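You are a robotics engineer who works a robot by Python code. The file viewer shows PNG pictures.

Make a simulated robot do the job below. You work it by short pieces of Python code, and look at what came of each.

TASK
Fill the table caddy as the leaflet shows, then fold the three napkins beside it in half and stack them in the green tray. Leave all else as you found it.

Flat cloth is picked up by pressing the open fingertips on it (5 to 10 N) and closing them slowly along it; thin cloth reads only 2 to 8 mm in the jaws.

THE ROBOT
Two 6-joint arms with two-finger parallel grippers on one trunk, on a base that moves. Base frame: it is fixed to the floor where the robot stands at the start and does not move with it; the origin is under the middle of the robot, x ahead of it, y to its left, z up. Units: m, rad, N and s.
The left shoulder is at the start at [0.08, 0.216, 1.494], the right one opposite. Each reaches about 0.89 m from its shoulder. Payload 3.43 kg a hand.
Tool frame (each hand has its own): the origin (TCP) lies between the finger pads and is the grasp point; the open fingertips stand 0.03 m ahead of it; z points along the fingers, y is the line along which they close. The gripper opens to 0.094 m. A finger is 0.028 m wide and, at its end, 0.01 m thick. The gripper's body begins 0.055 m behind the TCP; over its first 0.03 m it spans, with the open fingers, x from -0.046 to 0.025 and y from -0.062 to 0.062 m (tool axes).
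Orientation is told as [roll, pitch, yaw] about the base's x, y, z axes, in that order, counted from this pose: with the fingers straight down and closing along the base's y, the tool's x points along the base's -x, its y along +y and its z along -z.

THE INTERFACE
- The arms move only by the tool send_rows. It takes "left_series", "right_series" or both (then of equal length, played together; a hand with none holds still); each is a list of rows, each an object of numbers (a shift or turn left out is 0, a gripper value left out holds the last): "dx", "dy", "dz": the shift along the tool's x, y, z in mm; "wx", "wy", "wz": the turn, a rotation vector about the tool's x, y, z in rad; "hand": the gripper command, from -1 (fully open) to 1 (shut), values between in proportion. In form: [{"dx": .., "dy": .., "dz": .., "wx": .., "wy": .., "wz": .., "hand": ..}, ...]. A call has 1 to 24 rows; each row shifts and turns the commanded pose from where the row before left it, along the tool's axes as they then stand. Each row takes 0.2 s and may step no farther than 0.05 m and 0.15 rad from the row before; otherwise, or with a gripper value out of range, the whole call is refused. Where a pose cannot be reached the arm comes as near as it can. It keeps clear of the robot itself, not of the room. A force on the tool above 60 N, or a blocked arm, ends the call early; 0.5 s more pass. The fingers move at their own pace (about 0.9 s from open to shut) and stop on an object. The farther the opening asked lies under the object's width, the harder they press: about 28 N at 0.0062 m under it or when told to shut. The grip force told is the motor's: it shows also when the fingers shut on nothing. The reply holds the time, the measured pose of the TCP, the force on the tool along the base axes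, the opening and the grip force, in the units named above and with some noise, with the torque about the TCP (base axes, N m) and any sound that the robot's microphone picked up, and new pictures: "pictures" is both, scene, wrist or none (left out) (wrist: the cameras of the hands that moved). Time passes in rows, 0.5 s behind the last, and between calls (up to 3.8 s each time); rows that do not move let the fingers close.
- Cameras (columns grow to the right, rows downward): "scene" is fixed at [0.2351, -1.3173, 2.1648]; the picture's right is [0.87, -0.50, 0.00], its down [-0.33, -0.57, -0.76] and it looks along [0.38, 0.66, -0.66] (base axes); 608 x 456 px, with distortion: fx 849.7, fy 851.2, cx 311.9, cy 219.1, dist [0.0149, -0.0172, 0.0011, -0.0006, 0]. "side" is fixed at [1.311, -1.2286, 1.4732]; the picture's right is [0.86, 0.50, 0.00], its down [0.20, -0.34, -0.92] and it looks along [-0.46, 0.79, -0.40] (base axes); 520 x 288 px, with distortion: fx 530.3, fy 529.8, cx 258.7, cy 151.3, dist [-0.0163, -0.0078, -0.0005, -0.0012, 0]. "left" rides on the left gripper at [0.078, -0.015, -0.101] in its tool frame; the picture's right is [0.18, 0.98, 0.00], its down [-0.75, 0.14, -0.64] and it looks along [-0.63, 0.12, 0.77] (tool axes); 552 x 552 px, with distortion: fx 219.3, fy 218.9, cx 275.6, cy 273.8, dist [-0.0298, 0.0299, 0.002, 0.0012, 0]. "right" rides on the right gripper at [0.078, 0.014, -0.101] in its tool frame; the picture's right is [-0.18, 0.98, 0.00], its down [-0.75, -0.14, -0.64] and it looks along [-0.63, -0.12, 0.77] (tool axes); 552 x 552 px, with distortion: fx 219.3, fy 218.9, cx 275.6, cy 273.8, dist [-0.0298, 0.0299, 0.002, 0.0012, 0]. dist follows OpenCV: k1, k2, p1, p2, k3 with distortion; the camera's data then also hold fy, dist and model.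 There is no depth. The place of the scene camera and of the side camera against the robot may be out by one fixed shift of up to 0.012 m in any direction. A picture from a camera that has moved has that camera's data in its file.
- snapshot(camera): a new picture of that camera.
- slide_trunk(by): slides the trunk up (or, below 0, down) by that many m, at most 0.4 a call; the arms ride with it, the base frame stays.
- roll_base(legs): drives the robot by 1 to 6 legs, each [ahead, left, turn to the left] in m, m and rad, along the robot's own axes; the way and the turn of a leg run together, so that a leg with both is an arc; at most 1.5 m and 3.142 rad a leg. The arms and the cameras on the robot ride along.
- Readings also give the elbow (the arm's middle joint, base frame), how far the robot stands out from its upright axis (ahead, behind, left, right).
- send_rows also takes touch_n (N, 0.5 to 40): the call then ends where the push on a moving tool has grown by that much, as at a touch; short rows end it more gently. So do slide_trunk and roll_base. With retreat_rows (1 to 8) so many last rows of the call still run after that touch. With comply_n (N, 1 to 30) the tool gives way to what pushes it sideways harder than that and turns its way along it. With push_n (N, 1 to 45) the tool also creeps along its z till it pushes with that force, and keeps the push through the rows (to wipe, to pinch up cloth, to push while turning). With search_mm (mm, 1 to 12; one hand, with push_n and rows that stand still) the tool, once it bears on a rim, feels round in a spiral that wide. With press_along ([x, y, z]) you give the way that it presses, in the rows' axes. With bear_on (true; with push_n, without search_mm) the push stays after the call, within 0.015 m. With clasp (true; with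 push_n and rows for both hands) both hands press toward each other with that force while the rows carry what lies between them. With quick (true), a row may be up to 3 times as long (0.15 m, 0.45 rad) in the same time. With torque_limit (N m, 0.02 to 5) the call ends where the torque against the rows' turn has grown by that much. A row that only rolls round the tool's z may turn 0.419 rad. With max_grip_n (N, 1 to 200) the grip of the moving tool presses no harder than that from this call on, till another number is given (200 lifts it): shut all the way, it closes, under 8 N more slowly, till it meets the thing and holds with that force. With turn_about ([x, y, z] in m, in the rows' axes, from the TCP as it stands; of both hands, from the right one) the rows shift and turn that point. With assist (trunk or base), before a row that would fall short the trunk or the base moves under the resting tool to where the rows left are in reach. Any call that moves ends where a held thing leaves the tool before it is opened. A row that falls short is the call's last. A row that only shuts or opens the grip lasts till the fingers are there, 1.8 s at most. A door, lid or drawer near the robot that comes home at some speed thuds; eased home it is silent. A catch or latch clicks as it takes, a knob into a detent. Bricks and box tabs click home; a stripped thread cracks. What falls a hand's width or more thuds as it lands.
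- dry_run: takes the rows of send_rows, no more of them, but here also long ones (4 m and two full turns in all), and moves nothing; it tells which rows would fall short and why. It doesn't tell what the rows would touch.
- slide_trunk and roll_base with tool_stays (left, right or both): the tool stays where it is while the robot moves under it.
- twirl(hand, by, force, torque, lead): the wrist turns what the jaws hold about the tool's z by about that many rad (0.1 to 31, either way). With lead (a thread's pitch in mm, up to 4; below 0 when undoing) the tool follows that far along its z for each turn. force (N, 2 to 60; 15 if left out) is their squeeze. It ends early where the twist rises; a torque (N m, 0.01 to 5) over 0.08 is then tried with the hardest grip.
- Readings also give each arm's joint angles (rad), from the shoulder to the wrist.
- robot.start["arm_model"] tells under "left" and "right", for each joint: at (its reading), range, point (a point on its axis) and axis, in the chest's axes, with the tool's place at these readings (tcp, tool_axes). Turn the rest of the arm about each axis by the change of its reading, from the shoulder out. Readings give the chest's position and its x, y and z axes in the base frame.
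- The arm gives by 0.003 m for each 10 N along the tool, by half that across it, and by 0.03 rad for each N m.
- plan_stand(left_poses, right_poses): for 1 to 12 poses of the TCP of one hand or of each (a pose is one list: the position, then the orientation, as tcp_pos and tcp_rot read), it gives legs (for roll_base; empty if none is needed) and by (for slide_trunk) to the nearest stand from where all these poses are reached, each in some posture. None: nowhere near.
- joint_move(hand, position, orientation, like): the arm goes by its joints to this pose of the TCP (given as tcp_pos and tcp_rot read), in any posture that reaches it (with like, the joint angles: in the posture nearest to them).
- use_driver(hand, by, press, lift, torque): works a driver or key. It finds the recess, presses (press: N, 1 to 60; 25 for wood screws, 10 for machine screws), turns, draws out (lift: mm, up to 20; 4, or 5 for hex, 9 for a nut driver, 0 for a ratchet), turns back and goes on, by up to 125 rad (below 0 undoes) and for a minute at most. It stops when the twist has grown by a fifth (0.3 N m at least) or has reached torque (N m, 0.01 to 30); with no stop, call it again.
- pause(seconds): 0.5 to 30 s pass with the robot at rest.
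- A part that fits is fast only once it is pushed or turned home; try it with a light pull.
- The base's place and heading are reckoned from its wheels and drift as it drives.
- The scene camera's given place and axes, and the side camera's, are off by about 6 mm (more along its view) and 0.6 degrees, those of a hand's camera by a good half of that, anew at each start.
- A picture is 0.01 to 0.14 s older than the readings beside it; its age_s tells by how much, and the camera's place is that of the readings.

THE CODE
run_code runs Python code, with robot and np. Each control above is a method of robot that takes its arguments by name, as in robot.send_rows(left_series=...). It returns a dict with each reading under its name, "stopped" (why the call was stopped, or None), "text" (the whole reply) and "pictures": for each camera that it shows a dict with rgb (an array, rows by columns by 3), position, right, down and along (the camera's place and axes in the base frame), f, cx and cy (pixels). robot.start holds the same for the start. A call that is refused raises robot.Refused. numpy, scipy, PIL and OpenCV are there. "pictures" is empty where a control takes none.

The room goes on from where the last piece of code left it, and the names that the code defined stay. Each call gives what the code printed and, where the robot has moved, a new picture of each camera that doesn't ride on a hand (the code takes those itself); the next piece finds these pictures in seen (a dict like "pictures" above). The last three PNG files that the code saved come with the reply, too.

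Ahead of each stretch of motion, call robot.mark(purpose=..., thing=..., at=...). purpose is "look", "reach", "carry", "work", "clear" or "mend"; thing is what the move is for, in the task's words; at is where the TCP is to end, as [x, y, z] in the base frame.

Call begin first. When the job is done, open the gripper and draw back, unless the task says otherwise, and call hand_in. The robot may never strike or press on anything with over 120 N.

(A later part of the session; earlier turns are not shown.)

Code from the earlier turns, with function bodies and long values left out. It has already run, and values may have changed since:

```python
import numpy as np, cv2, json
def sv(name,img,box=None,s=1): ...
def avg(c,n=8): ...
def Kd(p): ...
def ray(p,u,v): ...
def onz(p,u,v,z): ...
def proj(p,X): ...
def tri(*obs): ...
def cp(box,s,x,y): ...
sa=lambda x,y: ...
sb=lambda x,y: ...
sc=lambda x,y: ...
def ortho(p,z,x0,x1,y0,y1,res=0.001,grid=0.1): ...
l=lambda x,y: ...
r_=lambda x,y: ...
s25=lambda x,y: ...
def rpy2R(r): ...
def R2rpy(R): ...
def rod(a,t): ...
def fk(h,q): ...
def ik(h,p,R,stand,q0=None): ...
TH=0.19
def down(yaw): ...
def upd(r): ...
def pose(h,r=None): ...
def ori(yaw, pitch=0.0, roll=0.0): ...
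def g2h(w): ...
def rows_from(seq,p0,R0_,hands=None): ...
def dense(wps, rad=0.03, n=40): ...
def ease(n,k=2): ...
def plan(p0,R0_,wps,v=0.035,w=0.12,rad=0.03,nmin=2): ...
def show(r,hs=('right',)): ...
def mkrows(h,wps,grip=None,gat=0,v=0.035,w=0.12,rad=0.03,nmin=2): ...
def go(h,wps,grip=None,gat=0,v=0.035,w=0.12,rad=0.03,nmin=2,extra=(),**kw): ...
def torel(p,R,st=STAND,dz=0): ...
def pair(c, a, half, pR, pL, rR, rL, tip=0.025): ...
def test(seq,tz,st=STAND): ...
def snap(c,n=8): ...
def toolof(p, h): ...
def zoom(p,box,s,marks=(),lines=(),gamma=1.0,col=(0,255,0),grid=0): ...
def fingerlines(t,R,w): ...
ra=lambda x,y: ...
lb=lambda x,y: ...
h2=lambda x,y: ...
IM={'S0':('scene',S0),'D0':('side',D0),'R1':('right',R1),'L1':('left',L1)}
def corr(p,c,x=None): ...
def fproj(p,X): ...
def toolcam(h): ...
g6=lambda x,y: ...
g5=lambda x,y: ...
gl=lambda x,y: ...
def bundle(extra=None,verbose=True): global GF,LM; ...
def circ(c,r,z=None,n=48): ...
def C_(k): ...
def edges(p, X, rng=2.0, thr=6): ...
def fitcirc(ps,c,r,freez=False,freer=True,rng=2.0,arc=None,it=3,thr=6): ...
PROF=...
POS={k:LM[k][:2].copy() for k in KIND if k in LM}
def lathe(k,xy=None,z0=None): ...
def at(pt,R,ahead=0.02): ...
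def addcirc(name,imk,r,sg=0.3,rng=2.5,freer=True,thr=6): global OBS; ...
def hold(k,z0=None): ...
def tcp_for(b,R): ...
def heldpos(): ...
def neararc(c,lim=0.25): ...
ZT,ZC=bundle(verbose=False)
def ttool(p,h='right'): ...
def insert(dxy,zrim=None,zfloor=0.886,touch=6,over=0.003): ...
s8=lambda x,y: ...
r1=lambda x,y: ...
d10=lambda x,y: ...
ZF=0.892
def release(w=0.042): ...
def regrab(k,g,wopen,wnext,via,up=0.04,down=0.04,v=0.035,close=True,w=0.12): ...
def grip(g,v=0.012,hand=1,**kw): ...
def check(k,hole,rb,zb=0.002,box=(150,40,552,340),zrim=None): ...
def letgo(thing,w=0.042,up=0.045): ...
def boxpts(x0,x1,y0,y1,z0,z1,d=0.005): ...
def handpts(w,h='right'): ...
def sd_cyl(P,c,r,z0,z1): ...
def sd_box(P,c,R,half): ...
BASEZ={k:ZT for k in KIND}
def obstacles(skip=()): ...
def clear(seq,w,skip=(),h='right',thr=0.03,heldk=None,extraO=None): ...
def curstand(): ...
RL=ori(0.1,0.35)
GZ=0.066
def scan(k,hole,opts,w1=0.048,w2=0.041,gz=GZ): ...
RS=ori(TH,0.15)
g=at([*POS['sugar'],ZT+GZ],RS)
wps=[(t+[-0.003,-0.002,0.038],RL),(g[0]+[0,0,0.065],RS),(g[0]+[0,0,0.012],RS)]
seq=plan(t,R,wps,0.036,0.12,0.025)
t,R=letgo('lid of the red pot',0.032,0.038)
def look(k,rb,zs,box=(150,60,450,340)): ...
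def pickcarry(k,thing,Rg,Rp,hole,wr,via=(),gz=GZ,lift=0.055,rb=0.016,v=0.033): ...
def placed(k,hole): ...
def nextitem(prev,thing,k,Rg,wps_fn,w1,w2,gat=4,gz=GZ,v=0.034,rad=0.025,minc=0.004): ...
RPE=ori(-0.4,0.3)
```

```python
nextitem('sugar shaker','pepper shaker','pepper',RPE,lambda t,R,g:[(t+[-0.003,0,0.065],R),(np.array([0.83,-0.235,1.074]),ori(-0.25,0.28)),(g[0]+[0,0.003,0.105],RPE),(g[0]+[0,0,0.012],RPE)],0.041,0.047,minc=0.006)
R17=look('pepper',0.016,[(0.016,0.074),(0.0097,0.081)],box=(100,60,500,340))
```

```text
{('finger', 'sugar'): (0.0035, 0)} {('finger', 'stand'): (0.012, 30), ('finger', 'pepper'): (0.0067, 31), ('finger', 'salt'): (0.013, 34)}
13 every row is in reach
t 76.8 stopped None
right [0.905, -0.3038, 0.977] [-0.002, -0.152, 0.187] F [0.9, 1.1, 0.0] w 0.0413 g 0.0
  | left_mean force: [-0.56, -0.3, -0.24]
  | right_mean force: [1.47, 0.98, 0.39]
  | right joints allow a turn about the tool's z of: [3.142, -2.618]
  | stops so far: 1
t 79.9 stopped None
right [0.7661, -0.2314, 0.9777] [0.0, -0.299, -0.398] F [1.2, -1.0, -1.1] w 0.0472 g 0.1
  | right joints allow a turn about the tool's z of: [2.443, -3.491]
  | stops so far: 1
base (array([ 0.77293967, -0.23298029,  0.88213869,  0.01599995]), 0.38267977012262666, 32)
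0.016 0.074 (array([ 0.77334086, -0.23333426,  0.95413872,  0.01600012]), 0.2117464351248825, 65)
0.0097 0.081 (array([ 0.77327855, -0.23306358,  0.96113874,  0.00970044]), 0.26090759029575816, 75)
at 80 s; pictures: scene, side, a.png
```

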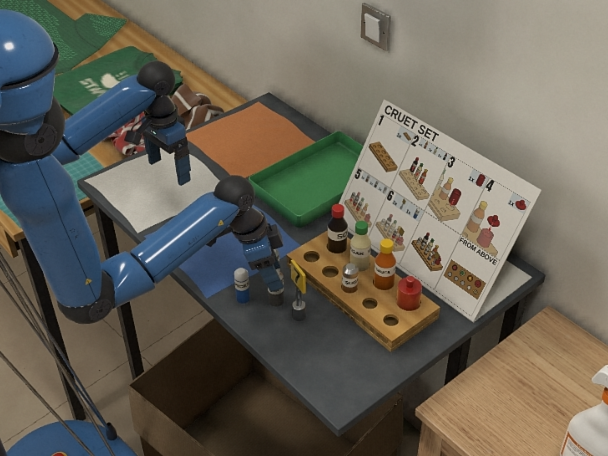

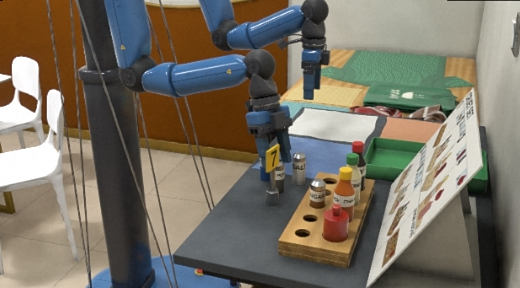

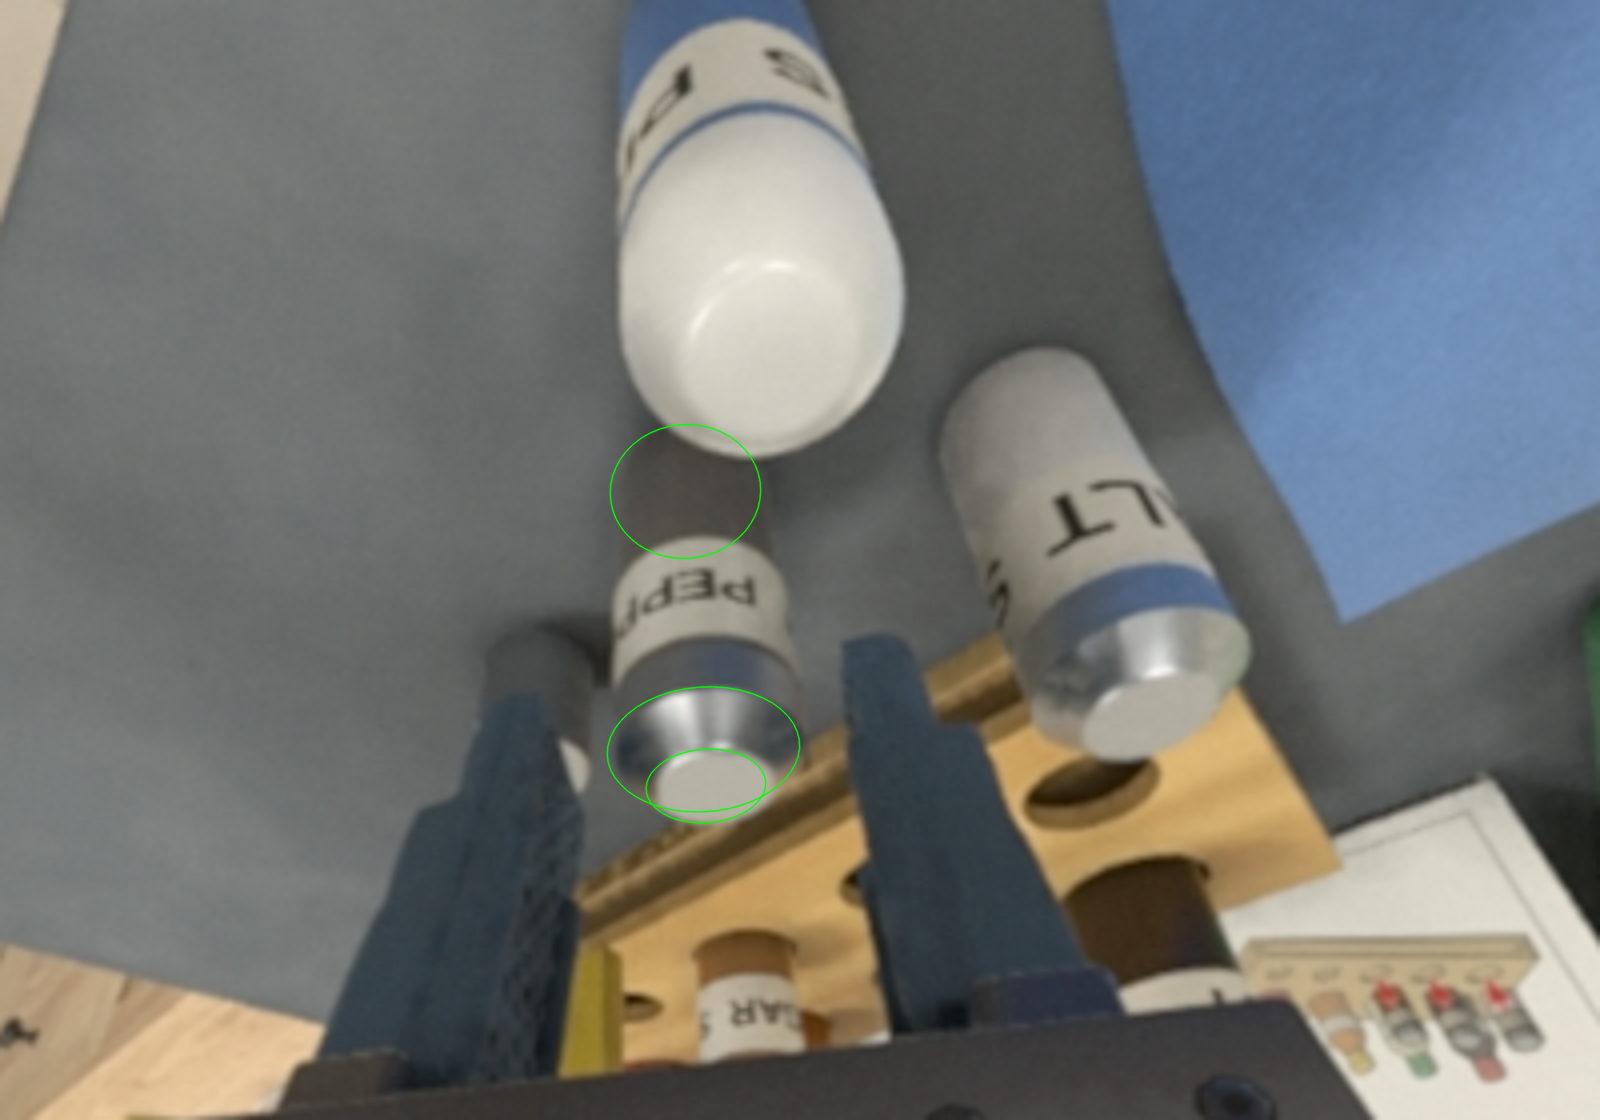

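```python
IM['R17']=('right',R17)
POS['pepper']=np.array([0.7733,-0.2332])
print('salt',fitcirc([C_('R17')],[*POS['salt'],ZT+0.081],0.0097,freer=False,thr=3,rng=3))
RPP=ori(0.12,0.3)
R18=pickcarry('pepper','pepper shaker',RPE,RPP,'f2',(0.027,0.035),via=[([0.795,-0.212,0.968],ori(-0.35,0.3)),([0.85,-0.222,0.96],ori(-0.05,0.3))],lift=0.06)
```

```text
salt (array([ 0.7983725 , -0.1701801 ,  0.96113876,  0.00970056]), 0.29981393827181935, 74)
t 81.6 stopped None
right [0.7688, -0.2311, 0.965] [0.0, -0.297, -0.398] F [1.2, -0.3, -1.2] w 0.031 g 28.1
  | left_mean force: [0.44, 0.11, -0.07]
  | right_mean force: [0.95, -0.48, -1.11]
  | right joints allow a turn about the tool's z of: [2.443, -3.491]
  | stops so far: 1
10 {('finger', 'stand'): (0.0086, 0), ('held', 'salt'): (0.0125, 5), ('held', 'caddy'): (0.0078, 25), ('finger', 'sugar'): (0.017, 25)}
t 84.0 stopped None
right [0.8903, -0.2439, 1.0071] [0.0, -0.307, 0.119] F [0.5, 0.9, -0.8] w 0.031 g 27.9
  | right joints allow a turn about the tool's z of: [2.967, -2.793]
  | stops so far: 1
pred bottom [ 0.8962 -0.243   0.9225] fit [ 0.8961 -0.2433  0.9245  0.016 ] 0.18 35 free r [ 0.8985 -0.2431  0.9245  0.018 ] 0.16
hole [ 0.8969 -0.2437  0.9139] fit [ 0.8978 -0.2437  0.9139  0.0173] 0.18 35
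delta pred [ 0.6 -0.7] delta fit [ 1.7 -0.5]
at 84 s; pictures: scene, side, a.png, b.png
```

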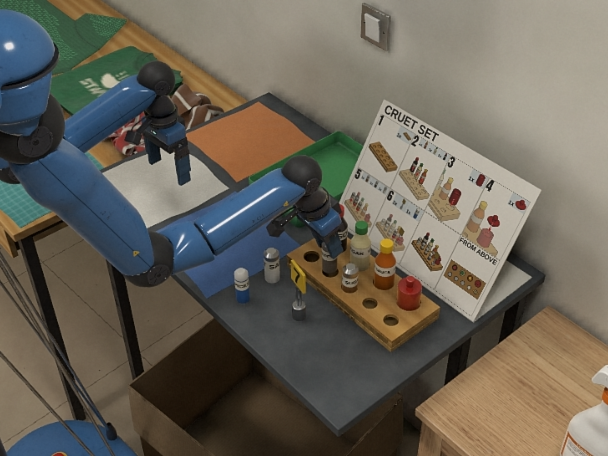

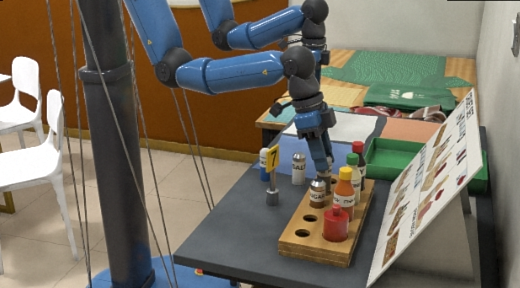

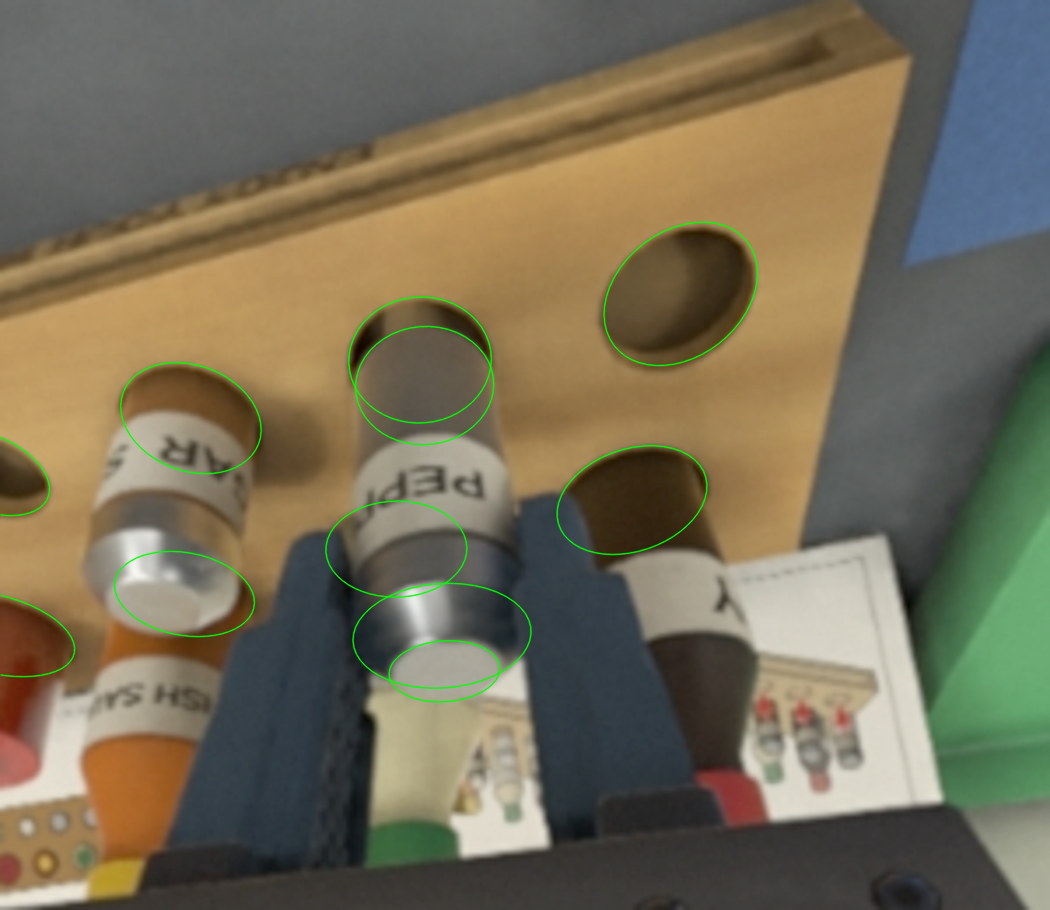

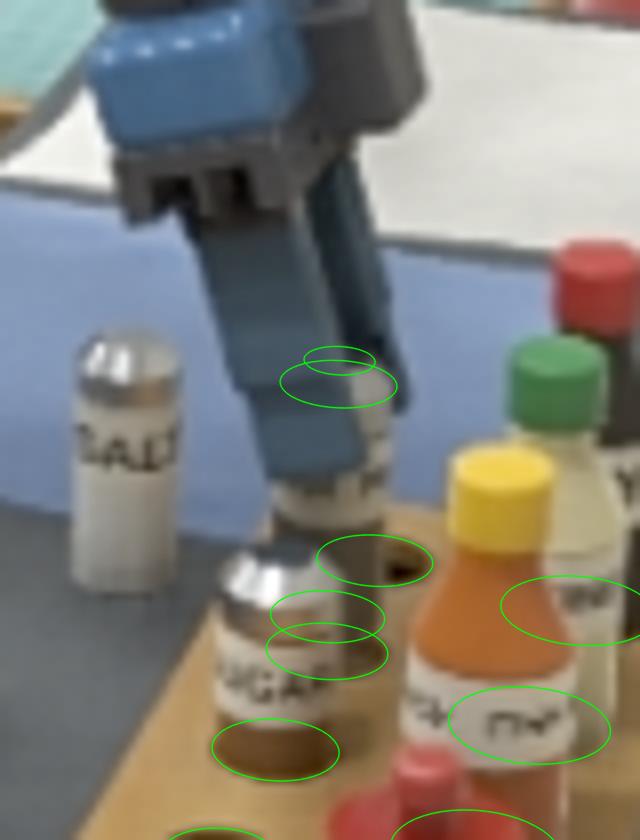

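```python
r=insert((0.0012,-0.0005),zfloor=ZF)
assert heldpos()[0][2]<0.895
placed('pepper','f2'); POS['salt']=np.array([0.7984,-0.1702])
RSA=ori(TH,0.2)
nextitem('pepper shaker','salt shaker','salt',RSA,lambda t,R,g:[(t+[-0.003,0,0.048],R),(g[0]+[0,0,0.06],RSA),(g[0]+[0,0,0.012],RSA)],0.040,0.047,gat=3,minc=0.005)
R19=look('salt',0.016,[(0.016,0.074),(0.0097,0.081)],box=(100,60,500,340))
```

```text
t 87.0 stopped stopped in row 11 (right hand): the force on the tool changed by as much as was asked; the commanded pose now lies on the row's line, as far along as the tool got
right [0.8917, -0.2449, 0.9766] [0.0, -0.305, 0.117] F [-1.6, 0.3, -0.3] w 0.031 g 27.3
  | right joints allow a turn about the tool's z of: [2.967, -2.793]
  | stops so far: 1
  | stopped in row 11 (right hand): the force on the tool changed by as much as was asked; the commanded pose now lies on the row's line, as far along as the tool got
bottom [ 0.8973 -0.2444  0.8918]
{('finger', 'pepper'): (0.003, 0), ('finger', 'sugar'): (0.0049, 0), ('cam', 'stand'): (0.0179, 0)} {('finger', 'salt'): (0.007, 14)}
8 every row is in reach
t 87.8 stopped None
right [0.8919, -0.2448, 0.9762] [0.0, -0.305, 0.117] F [-1.0, 0.6, -1.0] w 0.0403 g 0.0
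  | left_mean force: [-0.35, 0.45, 0.63]
  | right_mean force: [-1.17, 0.57, -0.62]
  | right joints allow a turn about the tool's z of: [2.967, -2.793]
  | stops so far: 1
t 89.8 stopped None
right [0.794, -0.1708, 0.9776] [-0.002, -0.199, 0.192] F [-0.2, 1.9, -0.7] w 0.0472 g 0.1
  | right joints allow a turn about the tool's z of: [2.967, -2.967]
  | stops so far: 1
base (array([ 0.79816911, -0.17021099,  0.88213871,  0.01600013]), 0.08350581922774594, 36)
0.016 0.074 (array([ 0.79845688, -0.1702349 ,  0.95413876,  0.01600042]), 0.2698005422107784, 73)
0.0097 0.081 (array([ 0.79829836, -0.17007294,  0.96113869,  0.00969995]), 0.18265232275118526, 74)
at 90 s; pictures: scene, side, a.png
```

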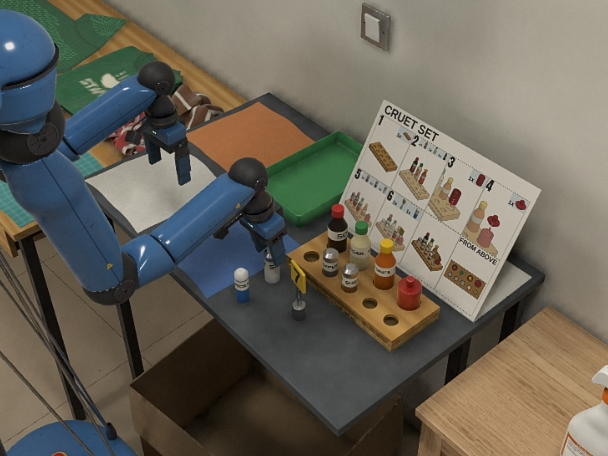

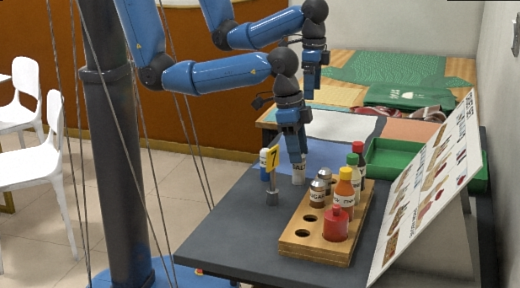

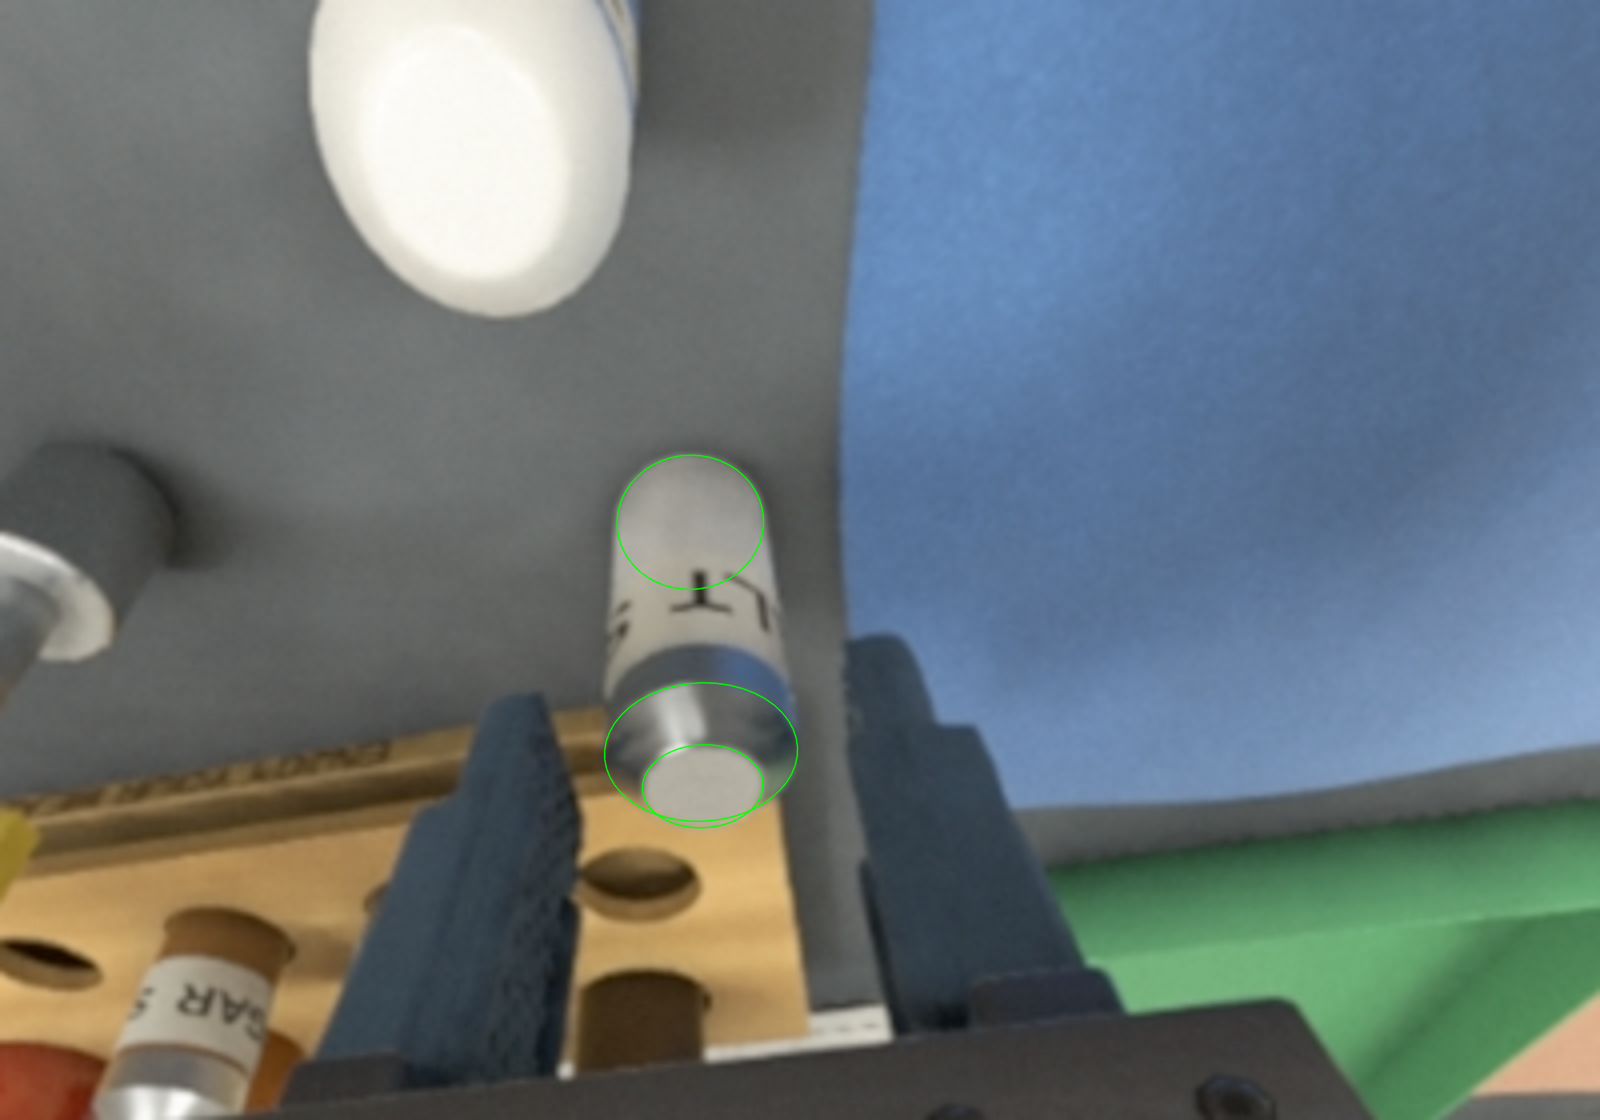

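```python
IM['R19']=('right',R19)
POS['salt']=np.array([0.7983,-0.1702])
R20=pickcarry('salt','salt shaker',RSA,RSA,'f1',(0.027,0.035),lift=0.058,v=0.028)
PROF['picks']=[(0.014,0.002),(0.014,0.062),(0.0143,0.072),(0.008,0.080)]
ims=[('R17',(230,40,350,190),4),('R12',(360,160,500,330),3.53),('R19',(160,0,280,150),4)]
sv('c.png',np.hstack([zoom(C_(i),b,s,lines=lathe('picks'),gamma=0.9)[:600] for i,b,s in ims]))
```

```text
t 91.7 stopped None
right [0.795, -0.1709, 0.966] [-0.002, -0.197, 0.192] F [1.1, 0.8, -0.1] w 0.0314 g 28.0
  | left_mean force: [-0.15, 0.87, 0.74]
  | right_mean force: [1.02, 0.99, -0.06]
  | right joints allow a turn about the tool's z of: [2.967, -2.967]
  | stops so far: 1
8 {('held', 'caddy'): (0.0078, 12), ('finger', 'pepper'): (0.0175, 12)}
t 93.8 stopped None
right [0.882, -0.185, 1.0075] [-0.002, -0.197, 0.192] F [0.0, 0.6, -0.2] w 0.0314 g 28.4
  | right joints allow a turn about the tool's z of: [2.967, -2.967]
  | stops so far: 1
pred bottom [ 0.8853 -0.184   0.9215] fit [ 0.8853 -0.1845  0.9235  0.016 ] 0.08 36 free r [ 0.8855 -0.1845  0.9235  0.0161] 0.11
hole [ 0.8857 -0.1837  0.9137] fit [ 0.8867 -0.1849  0.9137  0.0172] 0.08 33
delta pred [0.4 0.2] delta fit [ 1.3 -0.4]
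at 94 s; pictures: scene, side, a.png, b.png, c.png
```

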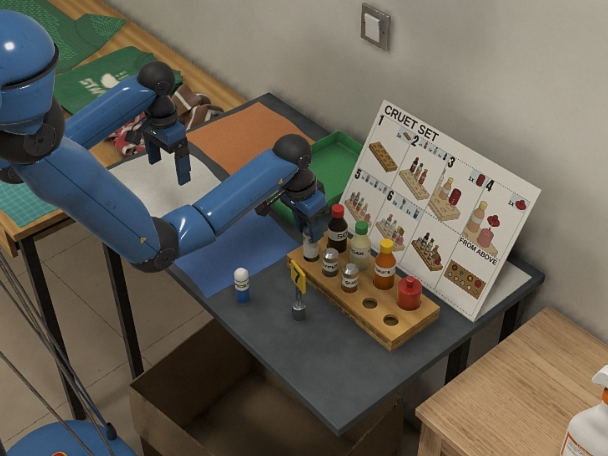

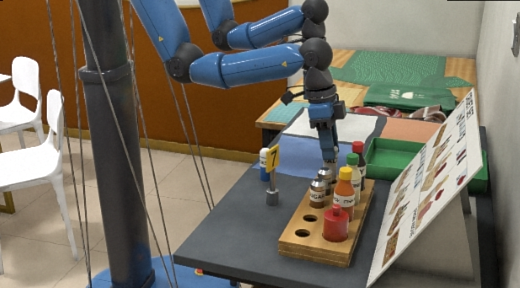

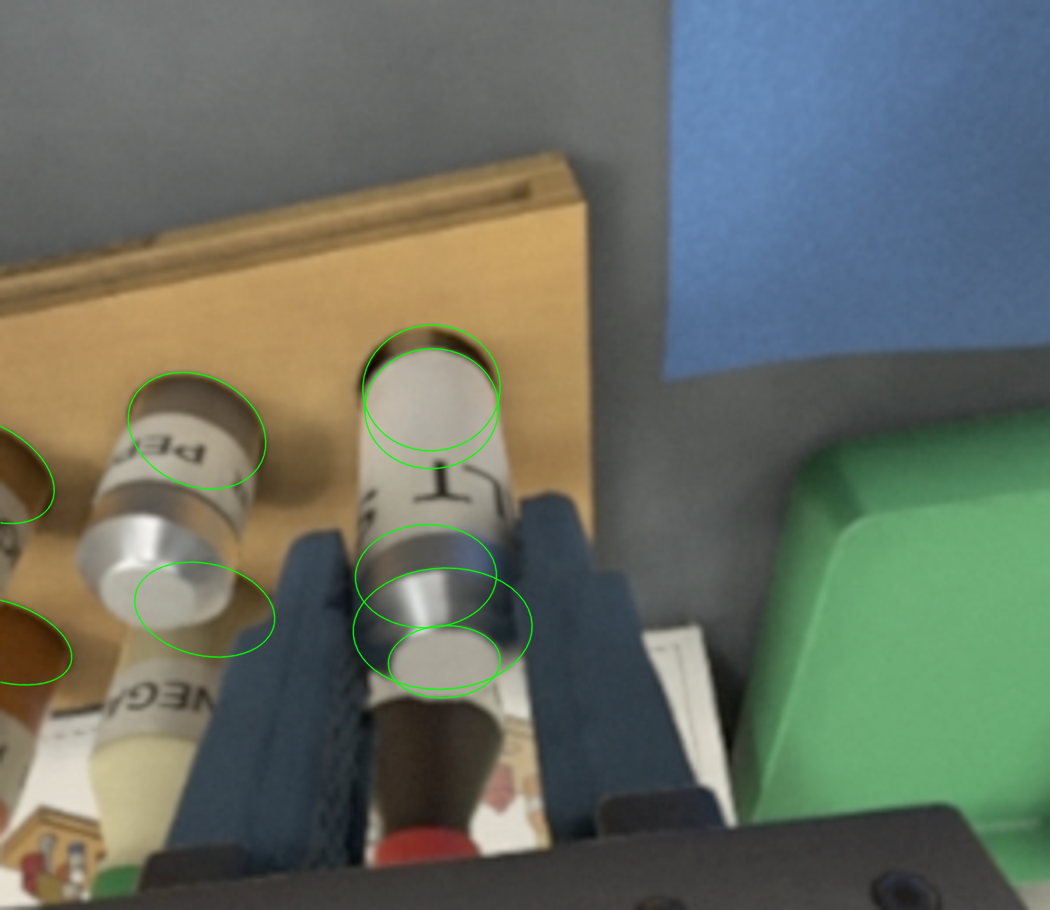

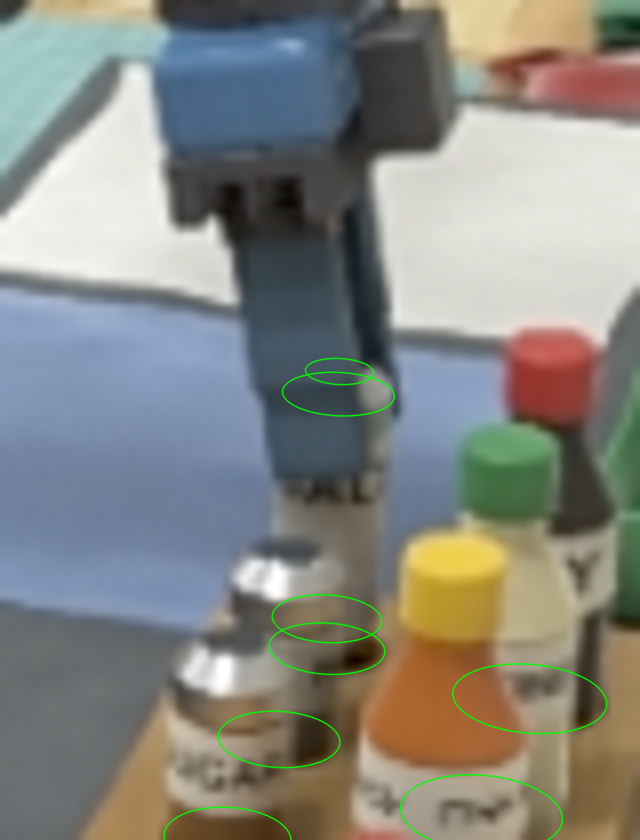

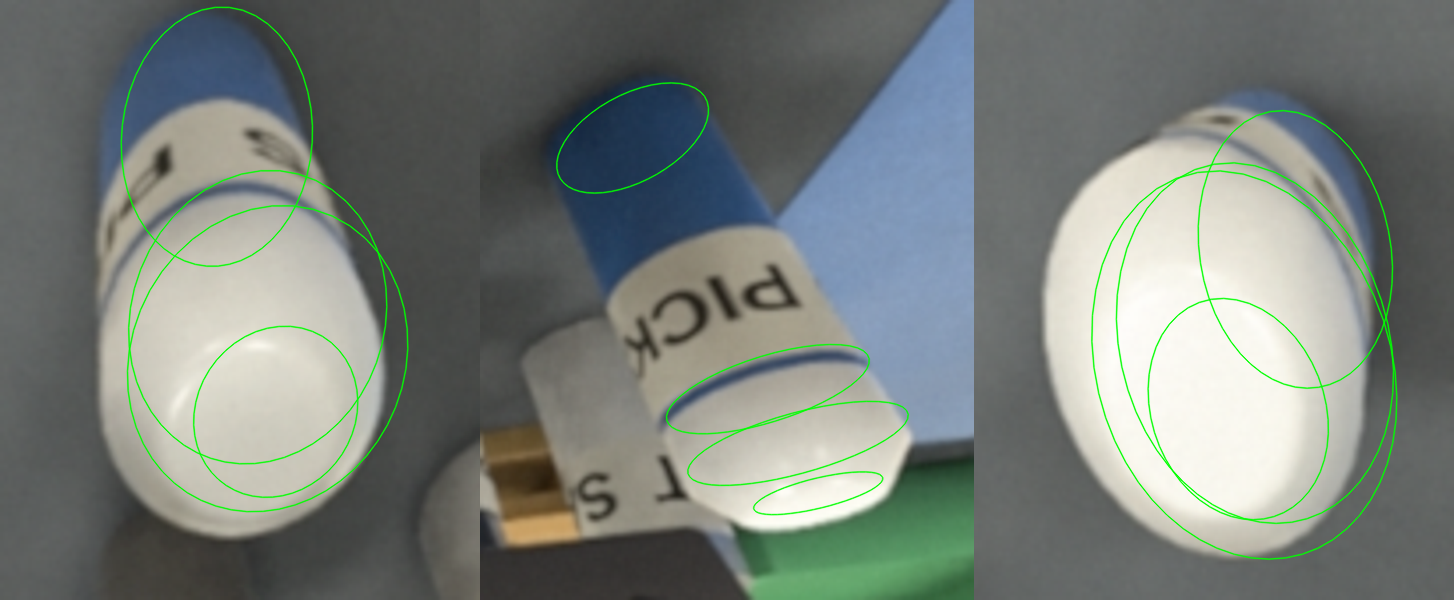

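```python
r=insert((0.001,-0.0003),zfloor=ZF)
assert heldpos()[0][2]<0.895
placed('salt','f1'); POS['picks']=np.array([0.7168,-0.1915])
PROF['picks']=[(0.014,0.002),(0.014,0.064),(0.0143,0.078),(0.008,0.086)]
RK=ori(0.1,0.2)
nextitem('salt shaker','toothpick holder','picks',RK,lambda t,R,g:[(t+[-0.003,0,0.048],R),(g[0]+[0,0,0.066],RK),(g[0]+[0,0,0.014],RK)],0.040,0.047,gat=3,minc=0.005,gz=0.069)
R21=look('picks',0.014,[(0.0143,0.078),(0.008,0.086)],box=(100,60,500,340))
```

```text
t 96.2 stopped None
right [0.8832, -0.1853, 0.9776] [0.002, -0.201, 0.192] F [0.5, 1.3, 3.4] w 0.0314 g 28.1
  | right joints allow a turn about the tool's z of: [2.967, -2.967]
  | stops so far: 1
bottom [ 0.8868 -0.1842  0.8918]
{('finger', 'salt'): (0.0025, 0), ('finger', 'pepper'): (0.0055, 0)} {('finger', 'picks'): (0.009, 21)}
10 every row is in reach
t 97.4 stopped None
right [0.8836, -0.1852, 0.9771] [0.004, -0.199, 0.192] F [0.4, 1.0, -0.3] w 0.0403 g 0.0
  | left_mean force: [0.31, 1.14, 0.29]
  | right_mean force: [0.22, 0.91, -0.01]
  | right joints allow a turn about the tool's z of: [2.967, -2.967]
  | stops so far: 1
t 99.9 stopped None
right [0.7122, -0.1914, 0.98] [-0.002, -0.206, 0.098] F [0.6, 2.5, 0.2] w 0.0472 g 0.0
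  | right joints allow a turn about the tool's z of: [2.793, -3.142]
  | stops so far: 1
base (array([ 0.71682428, -0.19231912,  0.8821387 ,  0.01400002]), 0.18430855785901398, 36)
0.0143 0.078 (array([ 0.71641535, -0.19259801,  0.95813866,  0.01429977]), 0.6544211939358591, 61)
0.008 0.086 (array([ 0.71447989, -0.19206971,  0.96613871,  0.0080001 ]), 0.20300477423562155, 70)
at 100 s; pictures: scene, side, a.png
```

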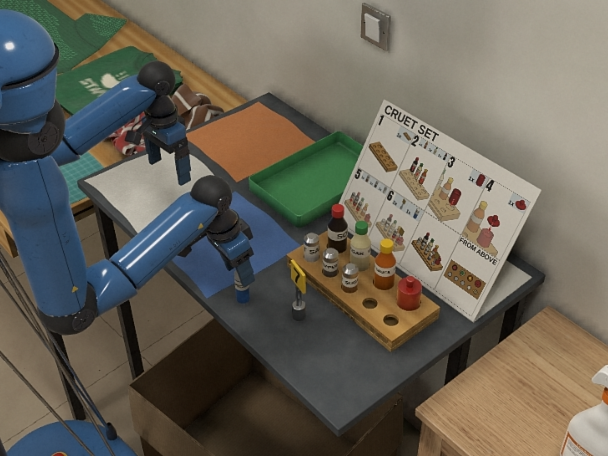

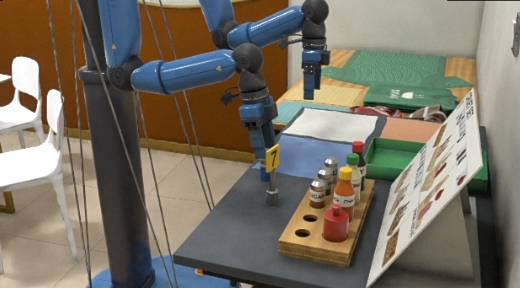

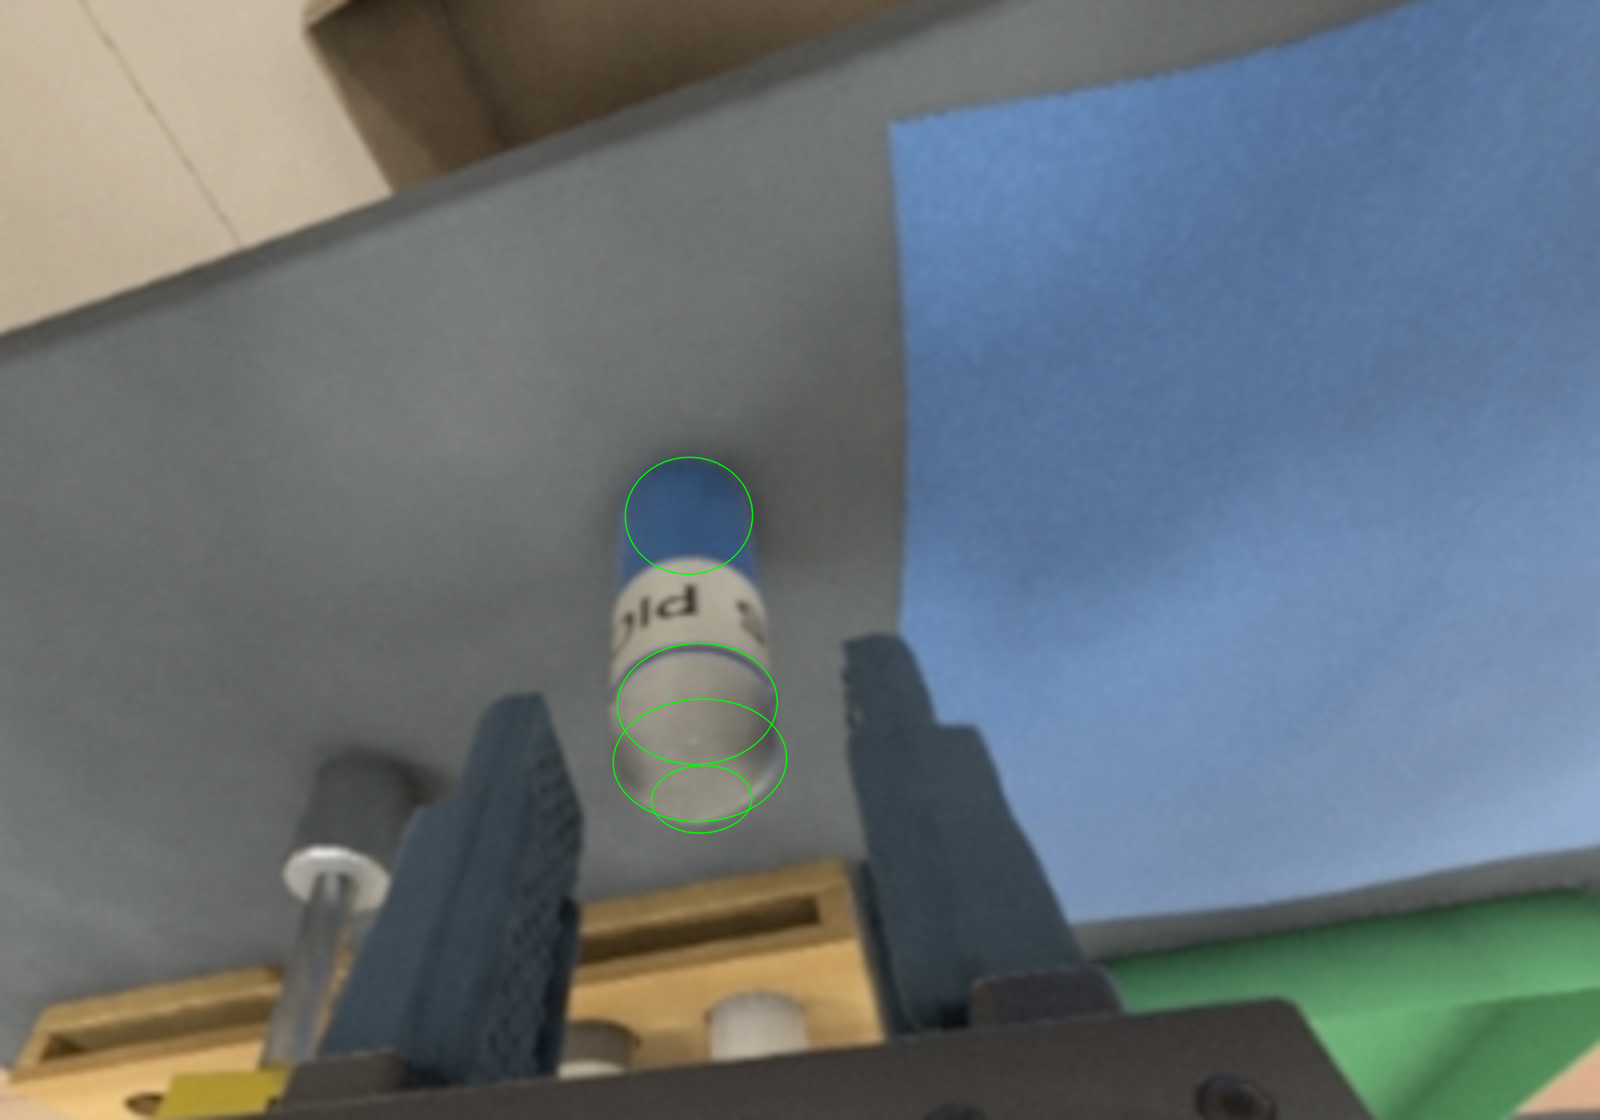

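```python
IM['R21']=('right',R21)
POS['picks']=np.array([0.7167,-0.1923])
RK2=ori(TH,0.2)
R22=pickcarry('picks','toothpick holder',RK,RK2,'f4',(0.024,0.032),via=[([0.84,-0.215,0.962],RK),([0.862,-0.35,0.955],RK2)],gz=0.069,lift=0.06,rb=0.014,v=0.035)
```

```text
t 101.5 stopped None
right [0.7128, -0.1926, 0.9687] [-0.002, -0.204, 0.098] F [-0.9, 0.4, 2.0] w 0.0271 g 27.5
  | left_mean force: [-0.01, -0.11, 0.77]
  | right_mean force: [-0.48, 0.18, 1.52]
  | right joints allow a turn about the tool's z of: [2.793, -3.142]
  | stops so far: 1
13 {('held', 'caddy'): (0.0078, 40), ('finger', 'sugar'): (0.0198, 40)}
t 104.6 stopped None
right [0.9143, -0.3634, 1.0104] [0.002, -0.197, 0.185] F [0.5, 0.7, 0.3] w 0.0271 g 27.7
  | right joints allow a turn about the tool's z of: [3.316, -2.618]
  | stops so far: 1
pred bottom [ 0.9176 -0.3622  0.9218] fit [ 0.9179 -0.3624  0.9238  0.014 ] 0.19 36 free r [ 0.9182 -0.3625  0.9238  0.0143] 0.17
hole [ 0.9188 -0.362   0.9137] fit [ 0.9182 -0.3622  0.9137  0.0153] 0.17 36
delta pred [1.2 0.3] delta fit [0.3 0.1]
at 105 s; pictures: scene, side, a.png, b.png
```

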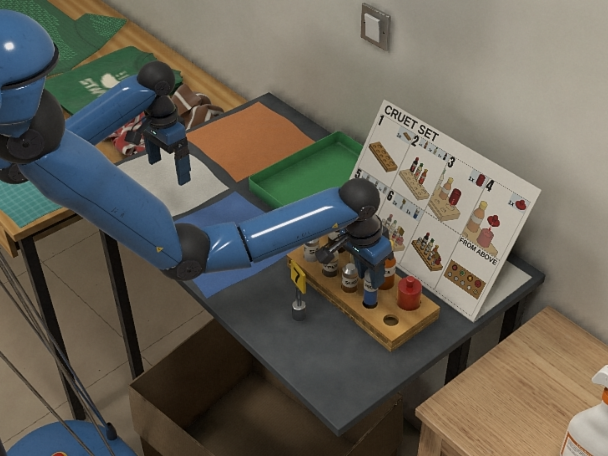

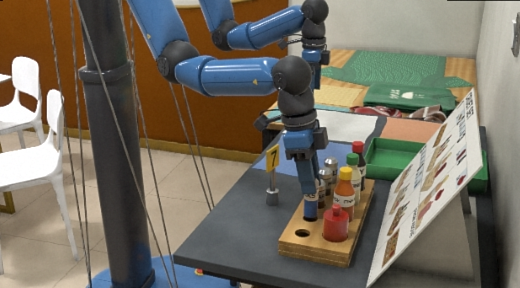

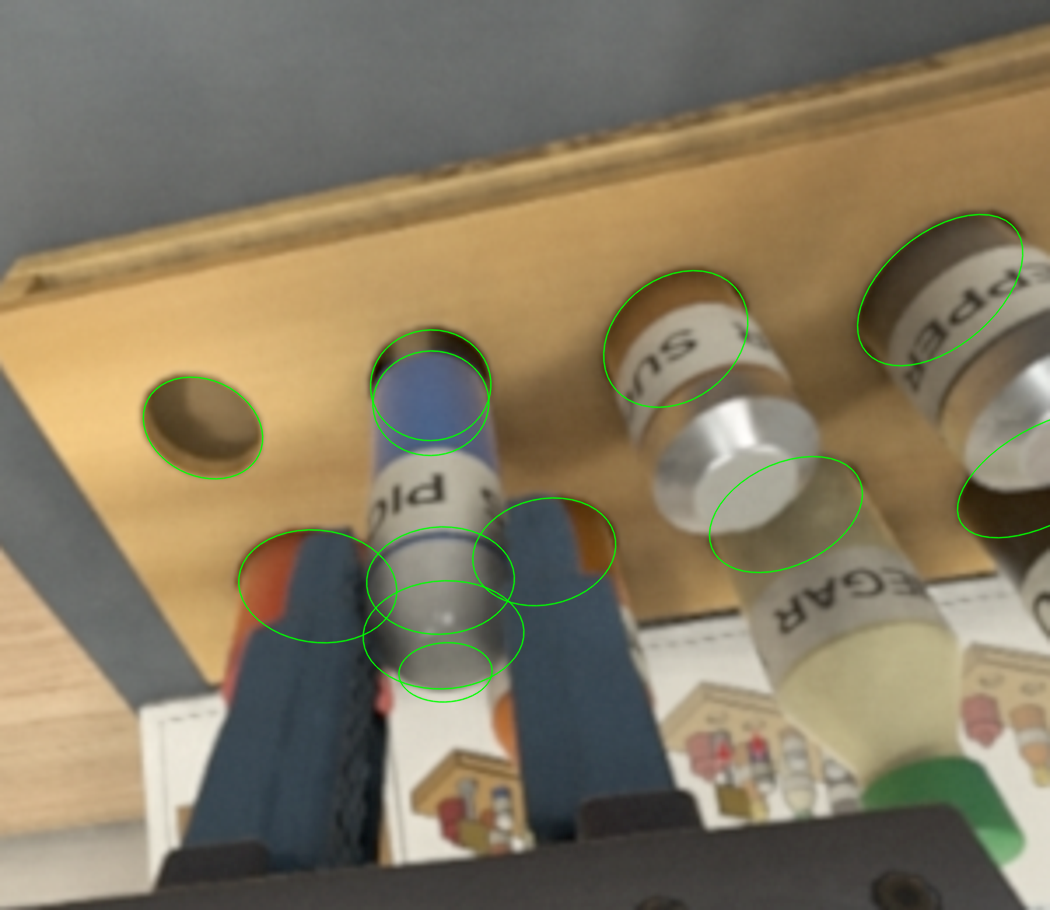

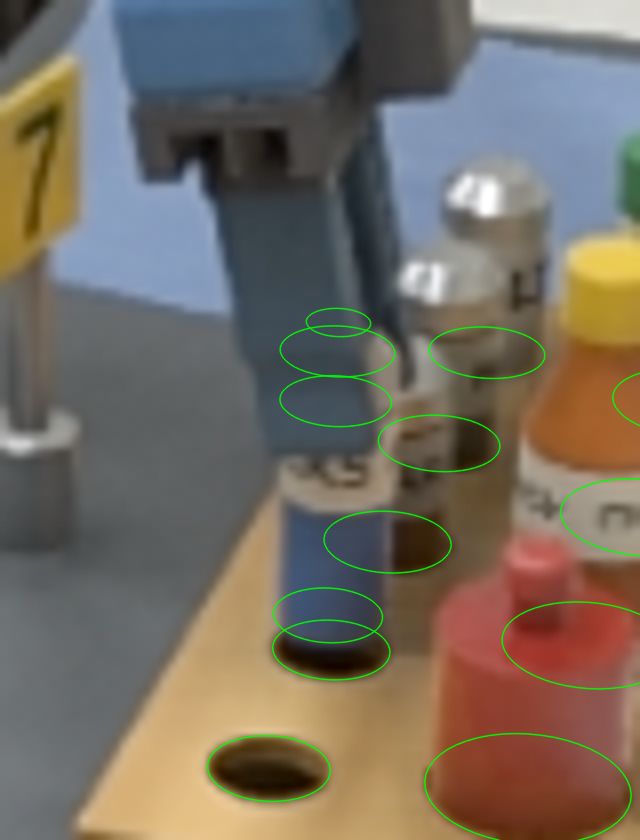

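```python
r=insert((0.0005,0.0001),zfloor=ZF)
assert heldpos()[0][2]<0.895
placed('picks','f4')
x=fitcirc([C_(i) for i in('R1','R2','R6','R8','R21')],[0.792,-0.2938,0.915],0.0135,freez=True,thr=4,rng=3); print(x)
POS['stand']=x[0][:2]; PROF['stand']=[(0.014,0.002),(0.014,x[0][2]-ZT)]
RN=ori(0.0,0.25)
nextitem('toothpick holder','table number stand','stand',RN,lambda t,R,g:[(t+[-0.003,0,0.055],R),(np.array([0.86,-0.34,1.068]),ori(0.1,0.23)),(g[0]+[0,0,0.055],RN),(g[0]+[0,0,0.012],RN)],0.038,0.066,gat=4,minc=0.005,gz=0.125,rad=0.02)
R23=look('stand',0.014,[(0.0135,PROF['stand'][1][1])],box=(100,60,500,340))
```

```text
t 107.3 stopped None
right [0.9157, -0.363, 0.9806] [0.002, -0.201, 0.185] F [0.3, 2.9, 3.8] w 0.0271 g 28.7
  | right joints allow a turn about the tool's z of: [3.316, -2.618]
  | stops so far: 1
bottom [ 0.9192 -0.3621  0.892 ]
(array([ 0.79238714, -0.29397553,  0.91559346,  0.01353003]), 0.2059670022467671, 345)
{('finger', 'sugar'): (0.0074, 0), ('finger', 'picks'): (0.0041, 0)} {('finger', 'stand'): (0.008, 19)}
10 every row is in reach
t 108.6 stopped None
right [0.9163, -0.363, 0.9797] [0.003, -0.195, 0.185] F [-0.5, 1.1, -2.0] w 0.038 g 0.0
  | left_mean force: [-1.04, -0.14, 0.8]
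  | right_mean force: [-0.2, 1.74, -1.77]
  | right joints allow a turn about the tool's z of: [3.316, -2.618]
  | stops so far: 1
t 111.0 stopped None
right [0.7857, -0.2941, 1.0333] [-0.007, -0.253, 0.005] F [0.7, 0.0, 0.2] w 0.066 g 0.1
  | right joints allow a turn about the tool's z of: [2.967, -2.793]
  | stops so far: 1
base (array([ 0.79233744, -0.29392152,  0.8821387 ,  0.01400001]), 0.09786129211534417, 29)
0.0135 0.03545475964458855 (array([ 0.79215763, -0.29366818,  0.91559344,  0.01349972]), 0.18905142036359918, 72)
at 111 s; pictures: scene, side, a.png
```

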